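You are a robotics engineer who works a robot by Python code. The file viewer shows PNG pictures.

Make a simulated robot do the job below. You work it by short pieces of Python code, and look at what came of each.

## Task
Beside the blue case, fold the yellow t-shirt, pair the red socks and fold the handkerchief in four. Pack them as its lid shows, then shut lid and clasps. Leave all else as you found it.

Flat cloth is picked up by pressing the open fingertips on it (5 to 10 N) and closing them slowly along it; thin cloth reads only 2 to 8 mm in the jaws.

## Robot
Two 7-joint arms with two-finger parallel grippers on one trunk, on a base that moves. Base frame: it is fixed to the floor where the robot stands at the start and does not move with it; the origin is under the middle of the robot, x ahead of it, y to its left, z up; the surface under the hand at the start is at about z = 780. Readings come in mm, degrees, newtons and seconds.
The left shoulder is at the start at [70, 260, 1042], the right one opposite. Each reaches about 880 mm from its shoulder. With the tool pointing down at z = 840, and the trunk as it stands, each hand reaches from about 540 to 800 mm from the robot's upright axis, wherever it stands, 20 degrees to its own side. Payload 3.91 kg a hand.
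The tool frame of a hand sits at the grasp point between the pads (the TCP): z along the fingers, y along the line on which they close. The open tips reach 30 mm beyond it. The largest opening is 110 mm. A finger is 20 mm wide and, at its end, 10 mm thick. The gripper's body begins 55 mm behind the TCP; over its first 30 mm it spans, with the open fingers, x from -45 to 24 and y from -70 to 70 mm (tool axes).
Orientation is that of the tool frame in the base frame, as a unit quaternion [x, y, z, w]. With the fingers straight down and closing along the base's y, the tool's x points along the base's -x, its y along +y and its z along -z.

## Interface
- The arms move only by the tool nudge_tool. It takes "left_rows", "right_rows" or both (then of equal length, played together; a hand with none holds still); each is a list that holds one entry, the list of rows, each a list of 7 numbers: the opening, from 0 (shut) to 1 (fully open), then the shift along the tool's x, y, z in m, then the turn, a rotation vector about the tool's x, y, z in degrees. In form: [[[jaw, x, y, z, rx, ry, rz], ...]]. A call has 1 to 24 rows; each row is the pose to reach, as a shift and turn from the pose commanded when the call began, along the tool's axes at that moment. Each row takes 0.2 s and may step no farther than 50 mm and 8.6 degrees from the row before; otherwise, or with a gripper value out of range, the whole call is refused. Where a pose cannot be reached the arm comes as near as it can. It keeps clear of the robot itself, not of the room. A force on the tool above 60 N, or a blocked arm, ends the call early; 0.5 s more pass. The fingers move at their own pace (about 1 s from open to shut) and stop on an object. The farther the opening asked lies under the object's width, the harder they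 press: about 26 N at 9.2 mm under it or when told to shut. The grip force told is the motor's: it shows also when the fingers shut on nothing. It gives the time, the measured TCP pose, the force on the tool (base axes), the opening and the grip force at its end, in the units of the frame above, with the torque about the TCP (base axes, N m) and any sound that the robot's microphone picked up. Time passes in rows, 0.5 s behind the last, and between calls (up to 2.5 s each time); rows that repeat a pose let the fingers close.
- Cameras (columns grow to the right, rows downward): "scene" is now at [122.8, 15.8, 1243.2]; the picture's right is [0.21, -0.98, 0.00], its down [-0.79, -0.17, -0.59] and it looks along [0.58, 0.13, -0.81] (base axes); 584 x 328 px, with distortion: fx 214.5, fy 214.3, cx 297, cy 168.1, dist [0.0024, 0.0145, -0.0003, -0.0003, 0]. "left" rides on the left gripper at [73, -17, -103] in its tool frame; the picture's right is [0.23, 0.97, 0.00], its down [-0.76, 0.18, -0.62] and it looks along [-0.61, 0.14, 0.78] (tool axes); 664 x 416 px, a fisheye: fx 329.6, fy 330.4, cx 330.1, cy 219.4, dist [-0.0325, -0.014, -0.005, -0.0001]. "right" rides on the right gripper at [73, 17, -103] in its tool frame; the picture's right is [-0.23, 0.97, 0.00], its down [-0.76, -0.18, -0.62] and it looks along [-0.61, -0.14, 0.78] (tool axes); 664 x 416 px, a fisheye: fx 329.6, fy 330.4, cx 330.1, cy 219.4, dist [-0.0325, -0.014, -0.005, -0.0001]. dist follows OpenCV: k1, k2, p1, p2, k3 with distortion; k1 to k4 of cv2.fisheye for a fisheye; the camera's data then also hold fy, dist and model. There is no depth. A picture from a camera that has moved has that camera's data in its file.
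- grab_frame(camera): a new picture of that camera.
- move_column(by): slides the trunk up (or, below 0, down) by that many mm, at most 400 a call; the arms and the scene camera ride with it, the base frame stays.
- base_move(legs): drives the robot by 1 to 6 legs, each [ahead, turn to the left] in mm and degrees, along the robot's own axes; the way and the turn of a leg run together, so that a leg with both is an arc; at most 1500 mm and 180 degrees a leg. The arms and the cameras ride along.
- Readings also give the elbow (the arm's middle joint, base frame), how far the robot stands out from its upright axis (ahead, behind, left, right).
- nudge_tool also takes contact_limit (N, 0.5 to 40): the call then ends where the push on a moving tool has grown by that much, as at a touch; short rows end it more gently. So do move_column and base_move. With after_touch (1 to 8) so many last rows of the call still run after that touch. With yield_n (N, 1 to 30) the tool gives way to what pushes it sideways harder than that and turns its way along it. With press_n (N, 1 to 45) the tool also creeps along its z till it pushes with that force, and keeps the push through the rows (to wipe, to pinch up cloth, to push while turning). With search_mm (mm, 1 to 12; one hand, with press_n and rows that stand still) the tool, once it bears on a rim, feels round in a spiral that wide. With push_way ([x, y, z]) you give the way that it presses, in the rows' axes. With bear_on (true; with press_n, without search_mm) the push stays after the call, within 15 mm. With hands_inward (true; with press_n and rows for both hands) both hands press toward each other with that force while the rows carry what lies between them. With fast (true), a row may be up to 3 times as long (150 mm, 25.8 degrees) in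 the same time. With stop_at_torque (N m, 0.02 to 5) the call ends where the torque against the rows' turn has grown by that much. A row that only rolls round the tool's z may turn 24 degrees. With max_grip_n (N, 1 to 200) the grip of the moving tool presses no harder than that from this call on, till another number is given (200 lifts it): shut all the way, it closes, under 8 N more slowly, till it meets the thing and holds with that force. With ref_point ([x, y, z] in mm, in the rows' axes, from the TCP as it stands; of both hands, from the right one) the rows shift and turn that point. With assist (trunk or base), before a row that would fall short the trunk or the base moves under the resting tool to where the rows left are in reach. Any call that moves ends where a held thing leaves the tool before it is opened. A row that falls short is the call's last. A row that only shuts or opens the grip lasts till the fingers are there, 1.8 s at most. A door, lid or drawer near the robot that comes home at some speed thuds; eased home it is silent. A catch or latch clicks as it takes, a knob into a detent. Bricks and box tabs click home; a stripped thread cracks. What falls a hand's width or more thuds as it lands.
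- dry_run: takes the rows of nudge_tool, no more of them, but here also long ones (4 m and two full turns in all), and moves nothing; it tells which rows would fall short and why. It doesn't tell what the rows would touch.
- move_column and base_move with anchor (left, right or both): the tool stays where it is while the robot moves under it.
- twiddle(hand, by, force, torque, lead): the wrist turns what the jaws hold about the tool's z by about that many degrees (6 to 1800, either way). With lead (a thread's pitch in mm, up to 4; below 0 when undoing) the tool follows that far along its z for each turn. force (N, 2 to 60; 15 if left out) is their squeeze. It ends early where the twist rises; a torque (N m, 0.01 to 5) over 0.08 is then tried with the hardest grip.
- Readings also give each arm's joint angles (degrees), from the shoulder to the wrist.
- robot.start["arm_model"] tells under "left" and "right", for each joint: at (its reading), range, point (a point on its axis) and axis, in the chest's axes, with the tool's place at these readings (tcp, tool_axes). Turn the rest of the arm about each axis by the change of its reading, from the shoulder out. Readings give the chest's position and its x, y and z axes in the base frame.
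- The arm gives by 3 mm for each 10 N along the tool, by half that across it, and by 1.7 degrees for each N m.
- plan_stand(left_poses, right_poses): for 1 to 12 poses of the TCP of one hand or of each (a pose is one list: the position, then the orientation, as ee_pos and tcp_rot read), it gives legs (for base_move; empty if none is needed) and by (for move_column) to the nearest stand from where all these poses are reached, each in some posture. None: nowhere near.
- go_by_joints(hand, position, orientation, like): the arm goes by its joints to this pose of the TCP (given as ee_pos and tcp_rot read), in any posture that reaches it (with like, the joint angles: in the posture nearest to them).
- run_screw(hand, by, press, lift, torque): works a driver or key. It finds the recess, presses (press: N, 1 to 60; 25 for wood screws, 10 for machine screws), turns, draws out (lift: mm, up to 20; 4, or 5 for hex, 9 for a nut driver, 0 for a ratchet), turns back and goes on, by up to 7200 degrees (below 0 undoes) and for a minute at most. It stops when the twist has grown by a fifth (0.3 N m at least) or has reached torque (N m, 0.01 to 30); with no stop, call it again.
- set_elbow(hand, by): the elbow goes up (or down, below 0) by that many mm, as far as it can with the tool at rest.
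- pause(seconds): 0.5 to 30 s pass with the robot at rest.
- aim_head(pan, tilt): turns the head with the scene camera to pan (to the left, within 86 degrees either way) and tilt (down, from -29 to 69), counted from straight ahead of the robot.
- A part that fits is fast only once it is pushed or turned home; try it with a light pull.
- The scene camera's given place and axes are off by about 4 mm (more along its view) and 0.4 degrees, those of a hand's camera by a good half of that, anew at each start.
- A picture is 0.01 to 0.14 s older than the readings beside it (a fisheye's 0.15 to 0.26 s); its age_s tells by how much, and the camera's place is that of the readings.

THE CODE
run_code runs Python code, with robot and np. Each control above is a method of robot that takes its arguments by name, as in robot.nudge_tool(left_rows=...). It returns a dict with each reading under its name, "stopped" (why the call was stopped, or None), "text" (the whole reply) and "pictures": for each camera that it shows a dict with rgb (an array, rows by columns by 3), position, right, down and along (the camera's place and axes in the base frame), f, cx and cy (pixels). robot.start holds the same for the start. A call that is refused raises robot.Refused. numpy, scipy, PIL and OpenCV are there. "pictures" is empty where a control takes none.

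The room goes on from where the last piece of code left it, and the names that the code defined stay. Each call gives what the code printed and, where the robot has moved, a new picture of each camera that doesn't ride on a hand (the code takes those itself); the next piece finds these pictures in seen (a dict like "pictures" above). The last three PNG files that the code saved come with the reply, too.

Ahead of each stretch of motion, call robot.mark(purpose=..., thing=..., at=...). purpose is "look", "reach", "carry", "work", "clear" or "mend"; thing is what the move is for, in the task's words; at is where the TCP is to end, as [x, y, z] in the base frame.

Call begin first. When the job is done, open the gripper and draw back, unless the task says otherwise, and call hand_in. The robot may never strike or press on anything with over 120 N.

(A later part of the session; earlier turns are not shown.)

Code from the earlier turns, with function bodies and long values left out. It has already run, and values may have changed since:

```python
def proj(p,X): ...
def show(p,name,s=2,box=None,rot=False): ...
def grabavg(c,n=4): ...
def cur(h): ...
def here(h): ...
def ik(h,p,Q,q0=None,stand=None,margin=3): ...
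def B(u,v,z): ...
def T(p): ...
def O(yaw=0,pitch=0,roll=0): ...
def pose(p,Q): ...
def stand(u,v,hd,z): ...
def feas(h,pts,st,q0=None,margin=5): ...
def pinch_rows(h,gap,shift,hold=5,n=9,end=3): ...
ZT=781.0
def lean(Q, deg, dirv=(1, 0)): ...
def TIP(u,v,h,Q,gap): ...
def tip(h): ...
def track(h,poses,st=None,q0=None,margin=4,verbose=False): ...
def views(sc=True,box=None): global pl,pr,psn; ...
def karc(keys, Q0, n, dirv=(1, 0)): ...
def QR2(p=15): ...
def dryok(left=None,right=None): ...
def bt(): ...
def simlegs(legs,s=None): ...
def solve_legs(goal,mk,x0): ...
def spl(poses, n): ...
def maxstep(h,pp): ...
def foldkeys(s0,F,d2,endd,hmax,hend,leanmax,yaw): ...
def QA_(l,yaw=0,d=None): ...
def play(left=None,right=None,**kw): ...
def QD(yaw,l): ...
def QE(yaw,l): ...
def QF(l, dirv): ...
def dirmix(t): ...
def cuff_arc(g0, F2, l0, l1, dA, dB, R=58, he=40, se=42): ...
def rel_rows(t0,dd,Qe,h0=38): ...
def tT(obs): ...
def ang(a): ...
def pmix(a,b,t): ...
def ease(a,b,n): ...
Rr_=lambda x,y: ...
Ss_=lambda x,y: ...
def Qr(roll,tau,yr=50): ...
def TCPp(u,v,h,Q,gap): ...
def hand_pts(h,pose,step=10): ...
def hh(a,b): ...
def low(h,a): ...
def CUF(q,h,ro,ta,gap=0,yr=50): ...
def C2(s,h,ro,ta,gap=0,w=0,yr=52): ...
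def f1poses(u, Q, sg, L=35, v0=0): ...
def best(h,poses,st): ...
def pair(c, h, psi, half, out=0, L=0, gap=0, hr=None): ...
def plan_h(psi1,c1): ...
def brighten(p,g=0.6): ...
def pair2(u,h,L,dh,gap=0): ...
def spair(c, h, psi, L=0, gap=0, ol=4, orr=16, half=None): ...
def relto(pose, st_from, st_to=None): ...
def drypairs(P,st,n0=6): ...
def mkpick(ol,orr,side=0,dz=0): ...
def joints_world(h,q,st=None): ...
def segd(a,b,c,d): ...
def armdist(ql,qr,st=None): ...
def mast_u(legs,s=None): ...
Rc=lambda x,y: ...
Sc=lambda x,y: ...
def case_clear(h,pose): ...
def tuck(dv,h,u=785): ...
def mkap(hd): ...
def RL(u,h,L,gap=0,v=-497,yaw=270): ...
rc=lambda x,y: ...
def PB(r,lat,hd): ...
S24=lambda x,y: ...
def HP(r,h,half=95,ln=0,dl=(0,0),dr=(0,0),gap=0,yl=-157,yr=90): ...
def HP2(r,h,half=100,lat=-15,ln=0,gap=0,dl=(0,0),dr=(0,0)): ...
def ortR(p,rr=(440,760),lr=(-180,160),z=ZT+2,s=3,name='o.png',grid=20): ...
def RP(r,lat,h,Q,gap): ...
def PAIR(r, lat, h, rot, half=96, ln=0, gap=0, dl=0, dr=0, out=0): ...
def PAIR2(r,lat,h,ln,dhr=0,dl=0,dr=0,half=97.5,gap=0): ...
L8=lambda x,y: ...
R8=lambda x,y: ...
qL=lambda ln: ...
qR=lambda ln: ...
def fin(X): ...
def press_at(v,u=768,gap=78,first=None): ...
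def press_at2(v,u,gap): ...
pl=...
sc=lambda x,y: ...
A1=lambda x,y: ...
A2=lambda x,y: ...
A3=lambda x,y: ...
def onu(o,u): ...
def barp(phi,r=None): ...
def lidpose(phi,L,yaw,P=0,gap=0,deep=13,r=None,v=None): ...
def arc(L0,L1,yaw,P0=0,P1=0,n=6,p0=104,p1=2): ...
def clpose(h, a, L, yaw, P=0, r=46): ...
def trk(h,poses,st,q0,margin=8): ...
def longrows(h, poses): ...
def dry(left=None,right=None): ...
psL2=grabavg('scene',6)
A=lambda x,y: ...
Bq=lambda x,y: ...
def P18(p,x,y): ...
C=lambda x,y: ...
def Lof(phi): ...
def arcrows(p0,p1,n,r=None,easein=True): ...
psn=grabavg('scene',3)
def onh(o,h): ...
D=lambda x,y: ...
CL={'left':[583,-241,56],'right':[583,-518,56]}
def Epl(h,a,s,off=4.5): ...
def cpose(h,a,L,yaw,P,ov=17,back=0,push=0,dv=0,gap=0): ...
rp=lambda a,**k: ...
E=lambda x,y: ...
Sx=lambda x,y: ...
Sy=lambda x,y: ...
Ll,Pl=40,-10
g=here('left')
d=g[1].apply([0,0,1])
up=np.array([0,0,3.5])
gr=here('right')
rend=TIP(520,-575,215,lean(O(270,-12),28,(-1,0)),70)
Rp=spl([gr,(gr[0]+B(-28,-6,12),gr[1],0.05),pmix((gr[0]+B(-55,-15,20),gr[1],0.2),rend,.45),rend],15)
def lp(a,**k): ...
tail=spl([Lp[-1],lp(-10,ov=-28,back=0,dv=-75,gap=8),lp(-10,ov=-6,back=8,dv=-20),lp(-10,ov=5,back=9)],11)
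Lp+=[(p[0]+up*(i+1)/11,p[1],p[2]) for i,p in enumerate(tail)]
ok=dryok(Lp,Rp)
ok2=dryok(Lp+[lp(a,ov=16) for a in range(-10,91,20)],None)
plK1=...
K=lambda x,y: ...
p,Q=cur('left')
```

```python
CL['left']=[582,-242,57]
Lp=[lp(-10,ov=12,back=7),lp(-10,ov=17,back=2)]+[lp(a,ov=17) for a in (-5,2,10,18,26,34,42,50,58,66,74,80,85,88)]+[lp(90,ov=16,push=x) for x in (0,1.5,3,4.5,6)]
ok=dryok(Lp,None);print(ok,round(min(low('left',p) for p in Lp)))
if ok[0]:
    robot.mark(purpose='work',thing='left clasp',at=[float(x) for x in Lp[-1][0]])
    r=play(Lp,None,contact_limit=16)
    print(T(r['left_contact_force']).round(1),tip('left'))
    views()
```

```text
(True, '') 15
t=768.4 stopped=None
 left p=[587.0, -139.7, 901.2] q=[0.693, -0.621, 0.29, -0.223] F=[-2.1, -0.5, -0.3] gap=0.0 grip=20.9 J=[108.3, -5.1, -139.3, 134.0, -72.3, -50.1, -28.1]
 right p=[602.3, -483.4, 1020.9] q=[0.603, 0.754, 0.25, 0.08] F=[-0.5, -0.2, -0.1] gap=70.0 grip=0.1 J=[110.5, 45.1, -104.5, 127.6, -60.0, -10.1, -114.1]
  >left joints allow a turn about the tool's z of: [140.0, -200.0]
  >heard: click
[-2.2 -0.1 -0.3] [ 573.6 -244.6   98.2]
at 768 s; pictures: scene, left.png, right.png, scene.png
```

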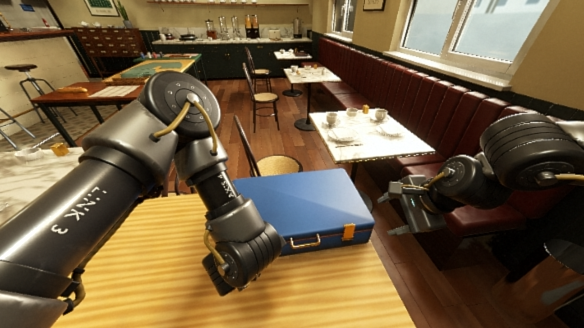

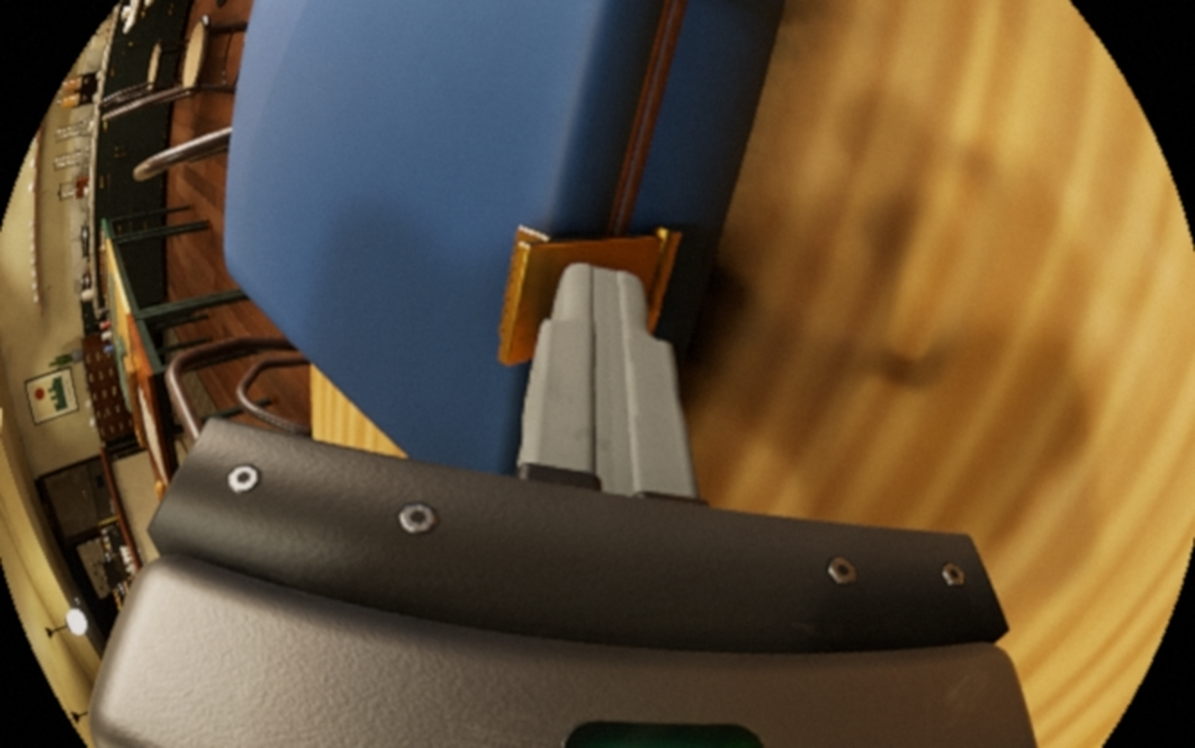

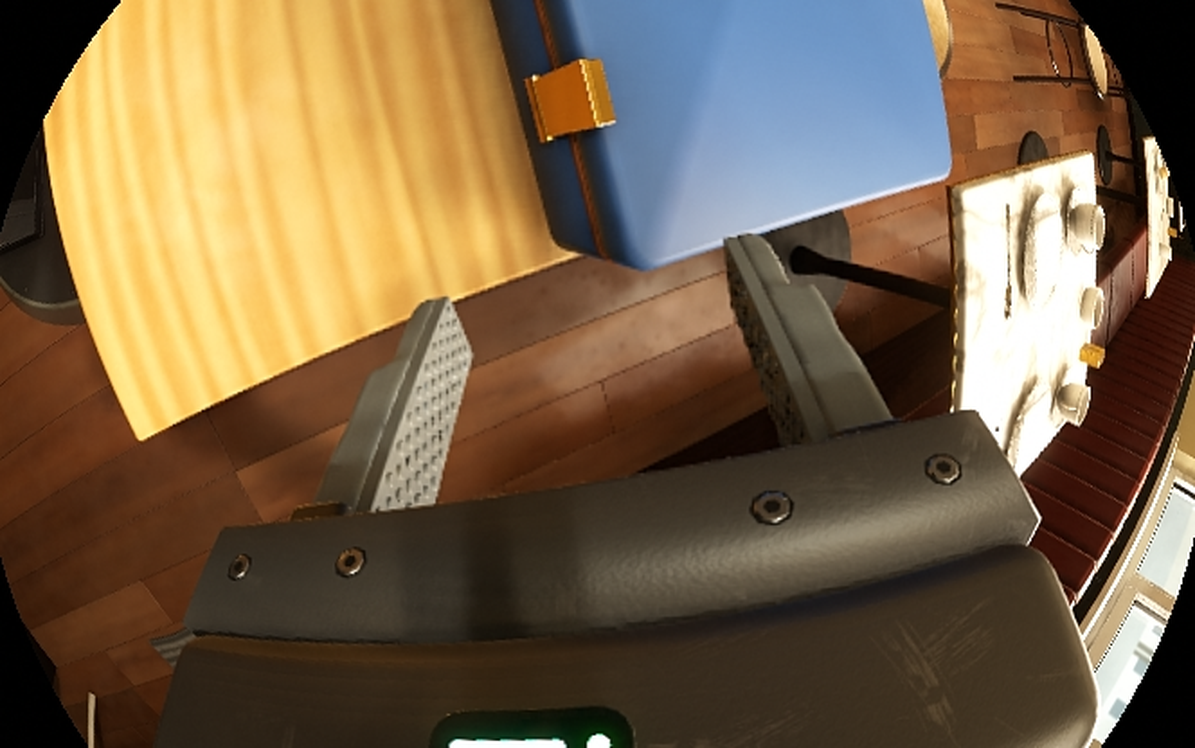

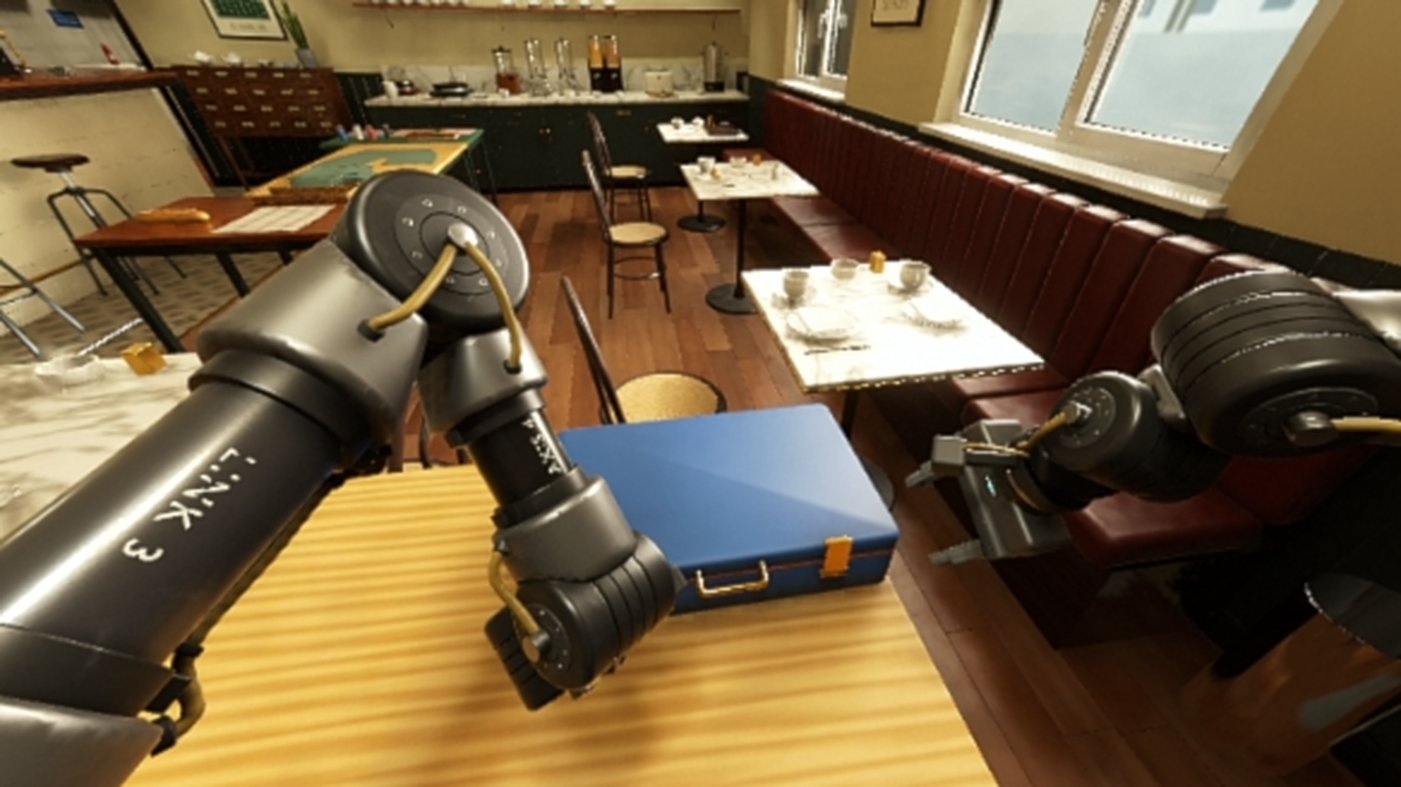

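```python
r=play([lp(90,ov=16,push=x) for x in (7.2,8.4)],None,contact_limit=12)
print(T(r['left_contact_force']).round(1),tip('left'))
g=here('left')
lend=TIP(560,-70,235,lean(O(90,-12),18,(-1,0)),80)
Lp=spl([g,(g[0]+B(-24,6,14),g[1],0.05),pmix((g[0]+B(-45,20,30),g[1],0.2),lend,.45),lend],12)
ok=dryok(Lp,None);print(ok,[ (T(p[0]+30*p[1].apply([0,0,1]))-[0,0,ZT]).round().tolist() for p in Lp])
if ok[0]:
    robot.mark(purpose='clear',thing='blue case',at=[float(x) for x in lend[0]])
    r=play(Lp,None)
    views()
    psEnd=psn
```

```text
t=769.0 stopped=None
 left p=[588.3, -138.9, 901.5] q=[0.692, -0.622, 0.293, -0.219] F=[-6.8, 0.0, -1.9] gap=0.0 grip=20.6 J=[108.1, -3.7, -138.9, 133.8, -71.4, -50.7, -30.3]
 right p=[601.8, -482.9, 1021.3] q=[0.603, 0.754, 0.25, 0.08] F=[-0.5, -0.2, -0.1] gap=70.0 grip=0.2 J=[110.5, 45.1, -104.5, 127.6, -60.1, -10.1, -114.1]
  >left joints allow a turn about the tool's z of: [140.0, -200.0]
[-6.7  1.2 -1.9] [ 575.  -244.3   98.5]
(False, 'left hand would fall short: row 6, 7, 8, 9, 10, 11, 12 (row 6: joint 3, 4 at its end (1 is at the shoulder); short by 10.0 mm and 1.0 degrees; another posture of the arm ') [[568.0, -243.0, 100.0], [562.0, -242.0, 103.0], [556.0, -240.0, 107.0], [551.0, -238.0, 113.0], [547.0, -228.0, 123.0], [544.0, -206.0, 139.0], [543.0, -179.0, 158.0], [544.0, -155.0, 176.0], [546.0, -134.0, 191.0], [550.0, -113.0, 206.0], [554.0, -91.0, 221.0], [560.0, -70.0, 235.0]]
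at 769 s; pictures: scene
```

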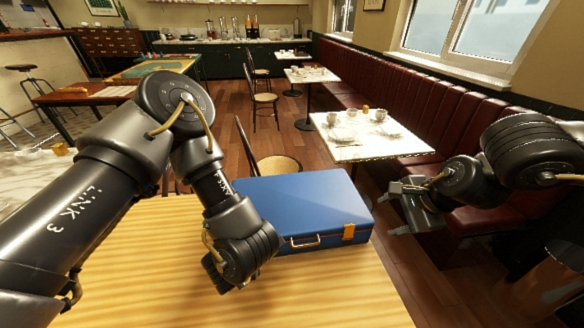

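```python
g=here('left')
for lend in (TIP(620,-30,230,lean(O(90,-5),5,(-1,0)),80),TIP(650,-40,230,lean(O(90,0),5,(-1,0)),80)):
    Lp=spl([g,TIP(553,-240,112,lean(O(90,-9),36,(-1,0)),4),TIP(560,-190,170,lean(O(90,-6),20,(-1,0)),40),lend],12)
    ok=dryok(Lp,None);print(ok,[ (T(p[0]+30*p[1].apply([0,0,1]))-[0,0,ZT]).round().tolist() for p in Lp])
    # clearance from the shut case and its upright clasp
    def cl(p):
        q=np.array([T(x) for x in hand_pts('left',p)]);q[:,2]-=ZT
        bx=lambda lo,hi: np.linalg.norm(np.maximum(np.maximum(np.array(lo)-q,q-np.array(hi)),0),axis=1).min()
        return round(min(bx((585,-602,0),(892,-145,108)),bx((583,-260,50),(600,-222,122))))
    print([cl(p) for p in Lp])
    if ok[0]: break
if ok[0]:
    robot.mark(purpose='clear',thing='blue case',at=[float(x) for x in lend[0]])
    r=play(Lp,None)
    views()
    psEnd=psn
```

```text
(True, '') [[567.0, -243.0, 100.0], [560.0, -242.0, 102.0], [555.0, -241.0, 107.0], [553.0, -240.0, 112.0], [553.0, -236.0, 121.0], [554.0, -224.0, 136.0], [557.0, -208.0, 154.0], [560.0, -190.0, 170.0], [567.0, -164.0, 185.0], [581.0, -127.0, 200.0], [599.0, -82.0, 215.0], [620.0, -30.0, 230.0]]
[7, 13, 18, 19, 18, 26, 41, 60, 80, 93, 117, 159]
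t=772.4 stopped=None
 left p=[614.7, 79.6, 1041.2] q=[0.764, -0.643, 0.061, -0.006] F=[-0.2, -0.3, -0.2] gap=79.6 grip=0.1 J=[128.8, 50.6, -125.0, 114.5, -70.5, 16.6, -106.1]
 right p=[602.7, -483.7, 1020.6] q=[0.603, 0.754, 0.249, 0.079] F=[-0.5, -0.3, -0.2] gap=70.0 grip=0.1 J=[110.3, 45.1, -104.6, 127.6, -59.9, -10.4, -114.2]
  >left joints allow a turn about the tool's z of: [70.0, -280.0]
at 772 s; pictures: scene, left.png, right.png, scene.png
```

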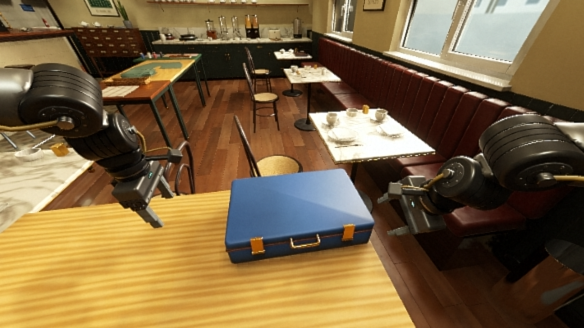

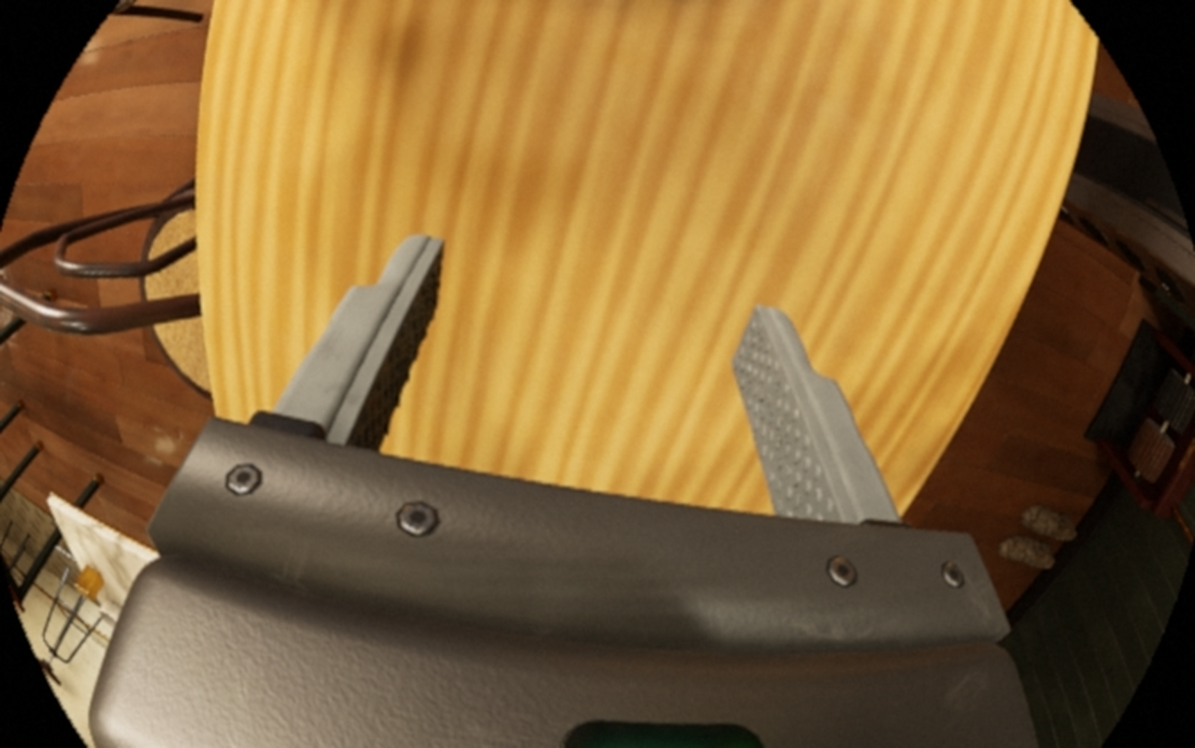

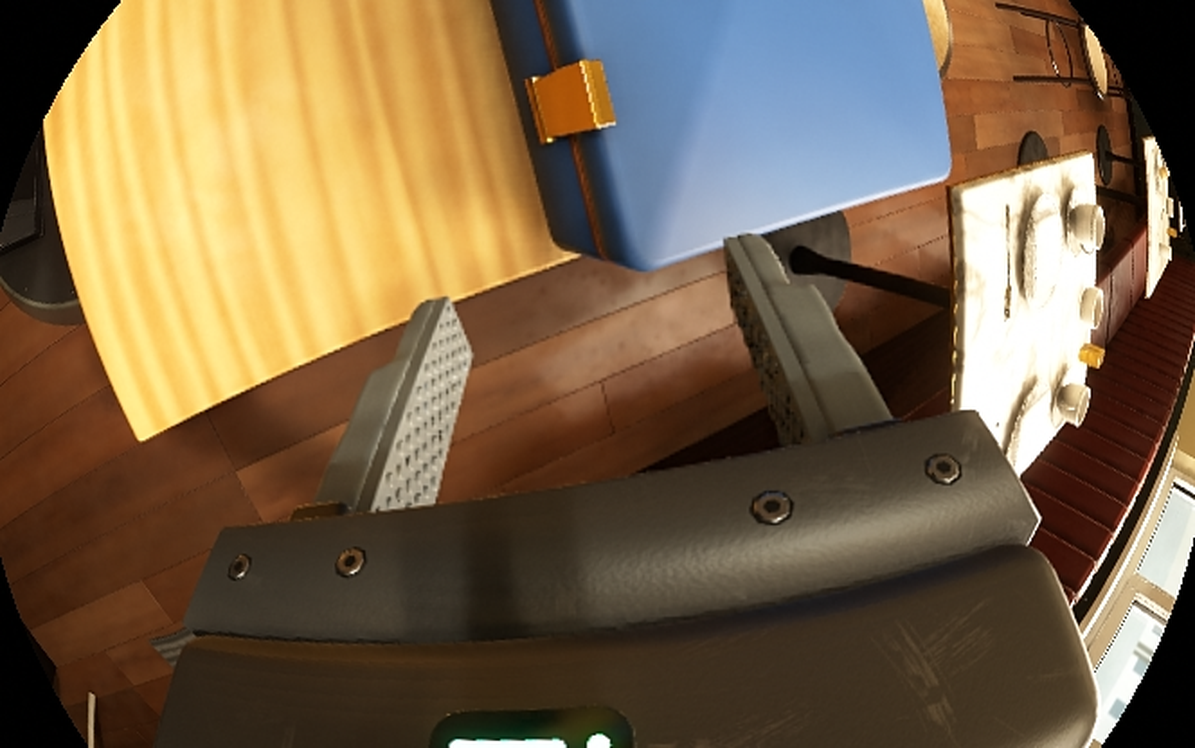

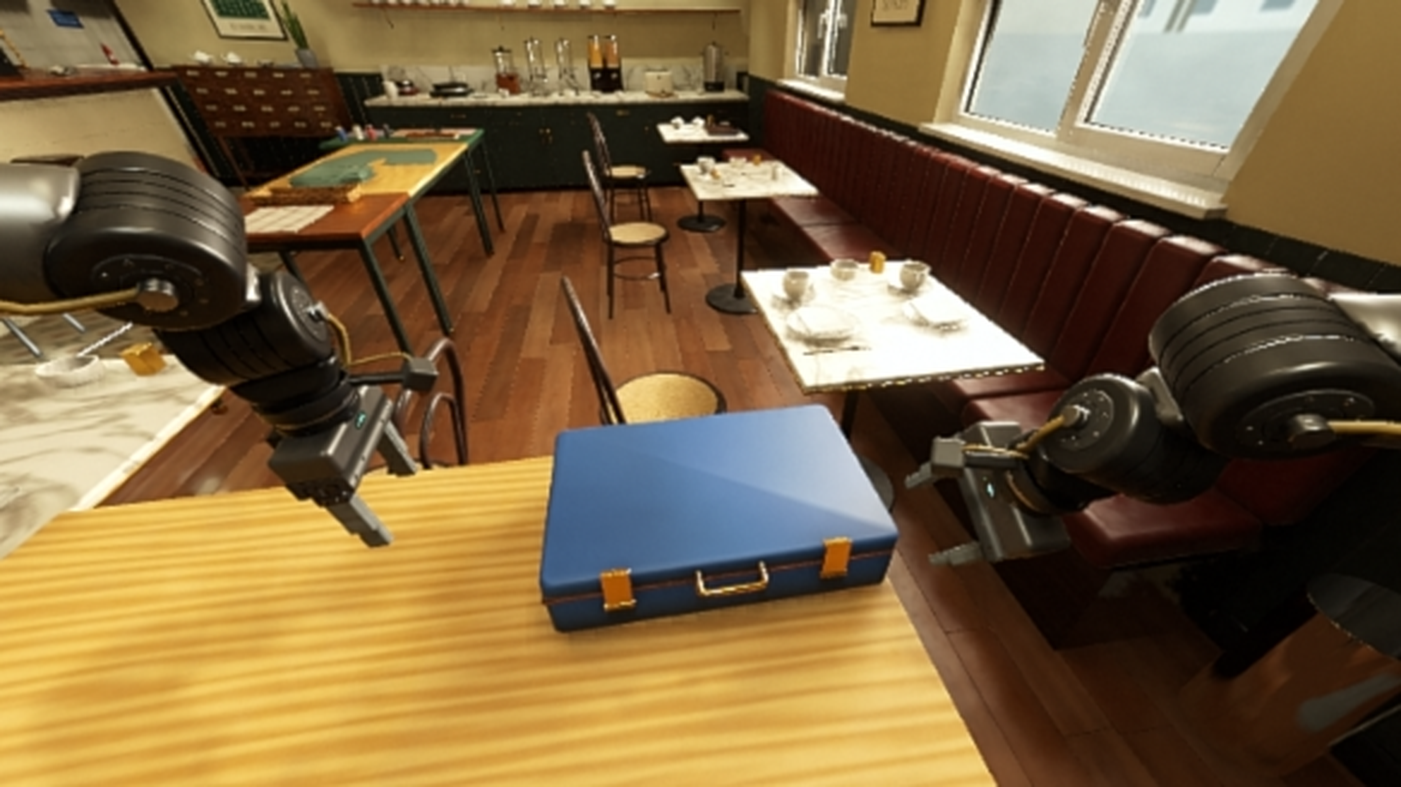

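```python
psEnd=grabavg('scene',8);show(psEnd,'a.png',8,box=(215,160,385,275))
for nm,(x,y) in (('left top',(616,571)),('right top',(838,539))):
    print(nm,onu((psEnd,x/2.4-.3,y/2.4-.3),587))
```

```text
left top [ 587. -241.  120.]
right top [ 587. -514.  124.]
at 772 s; pictures: a.png
```

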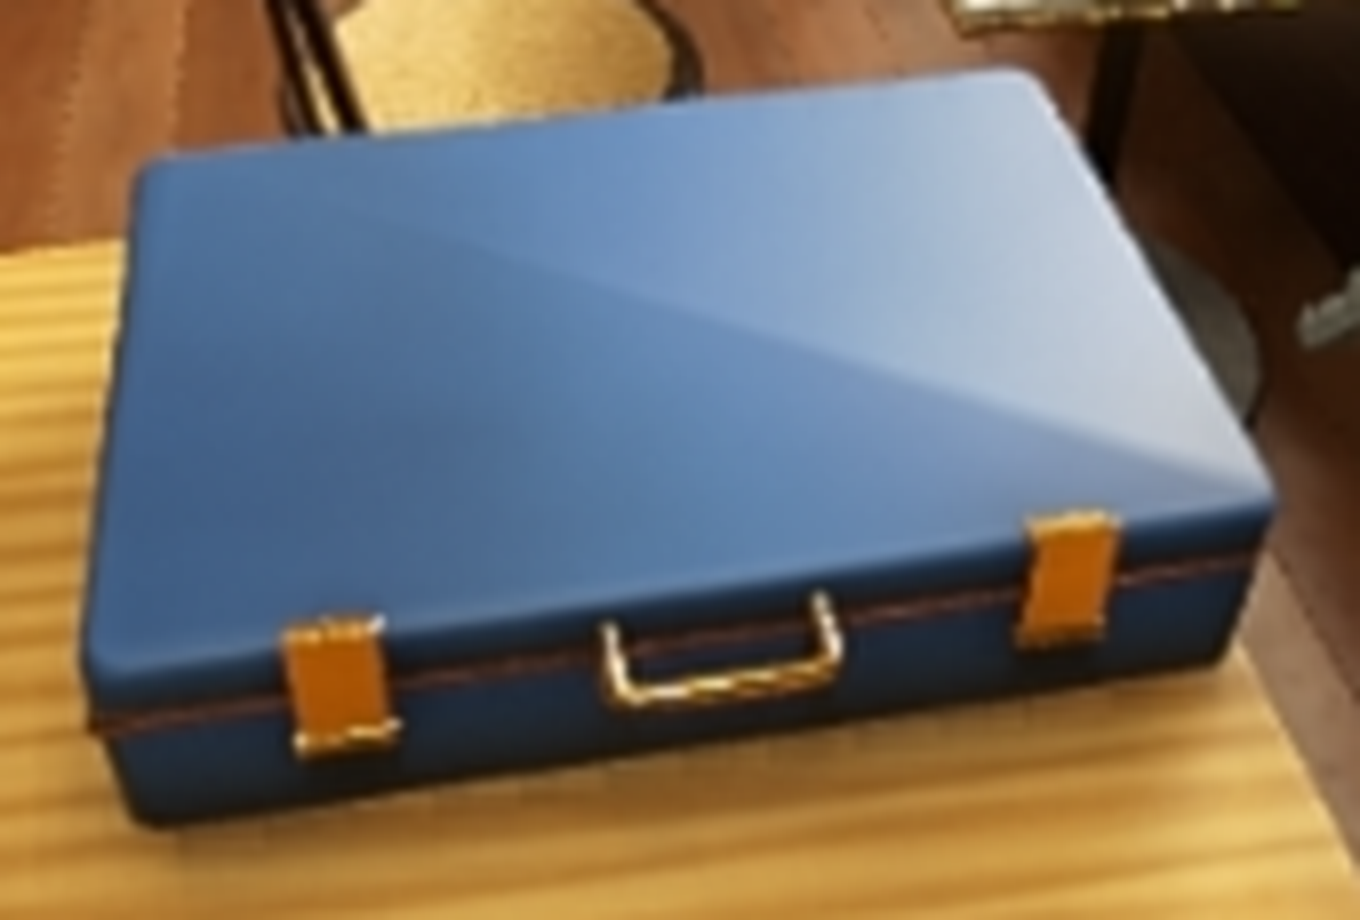

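Request:
hand_in()

```text
Handed in.
```

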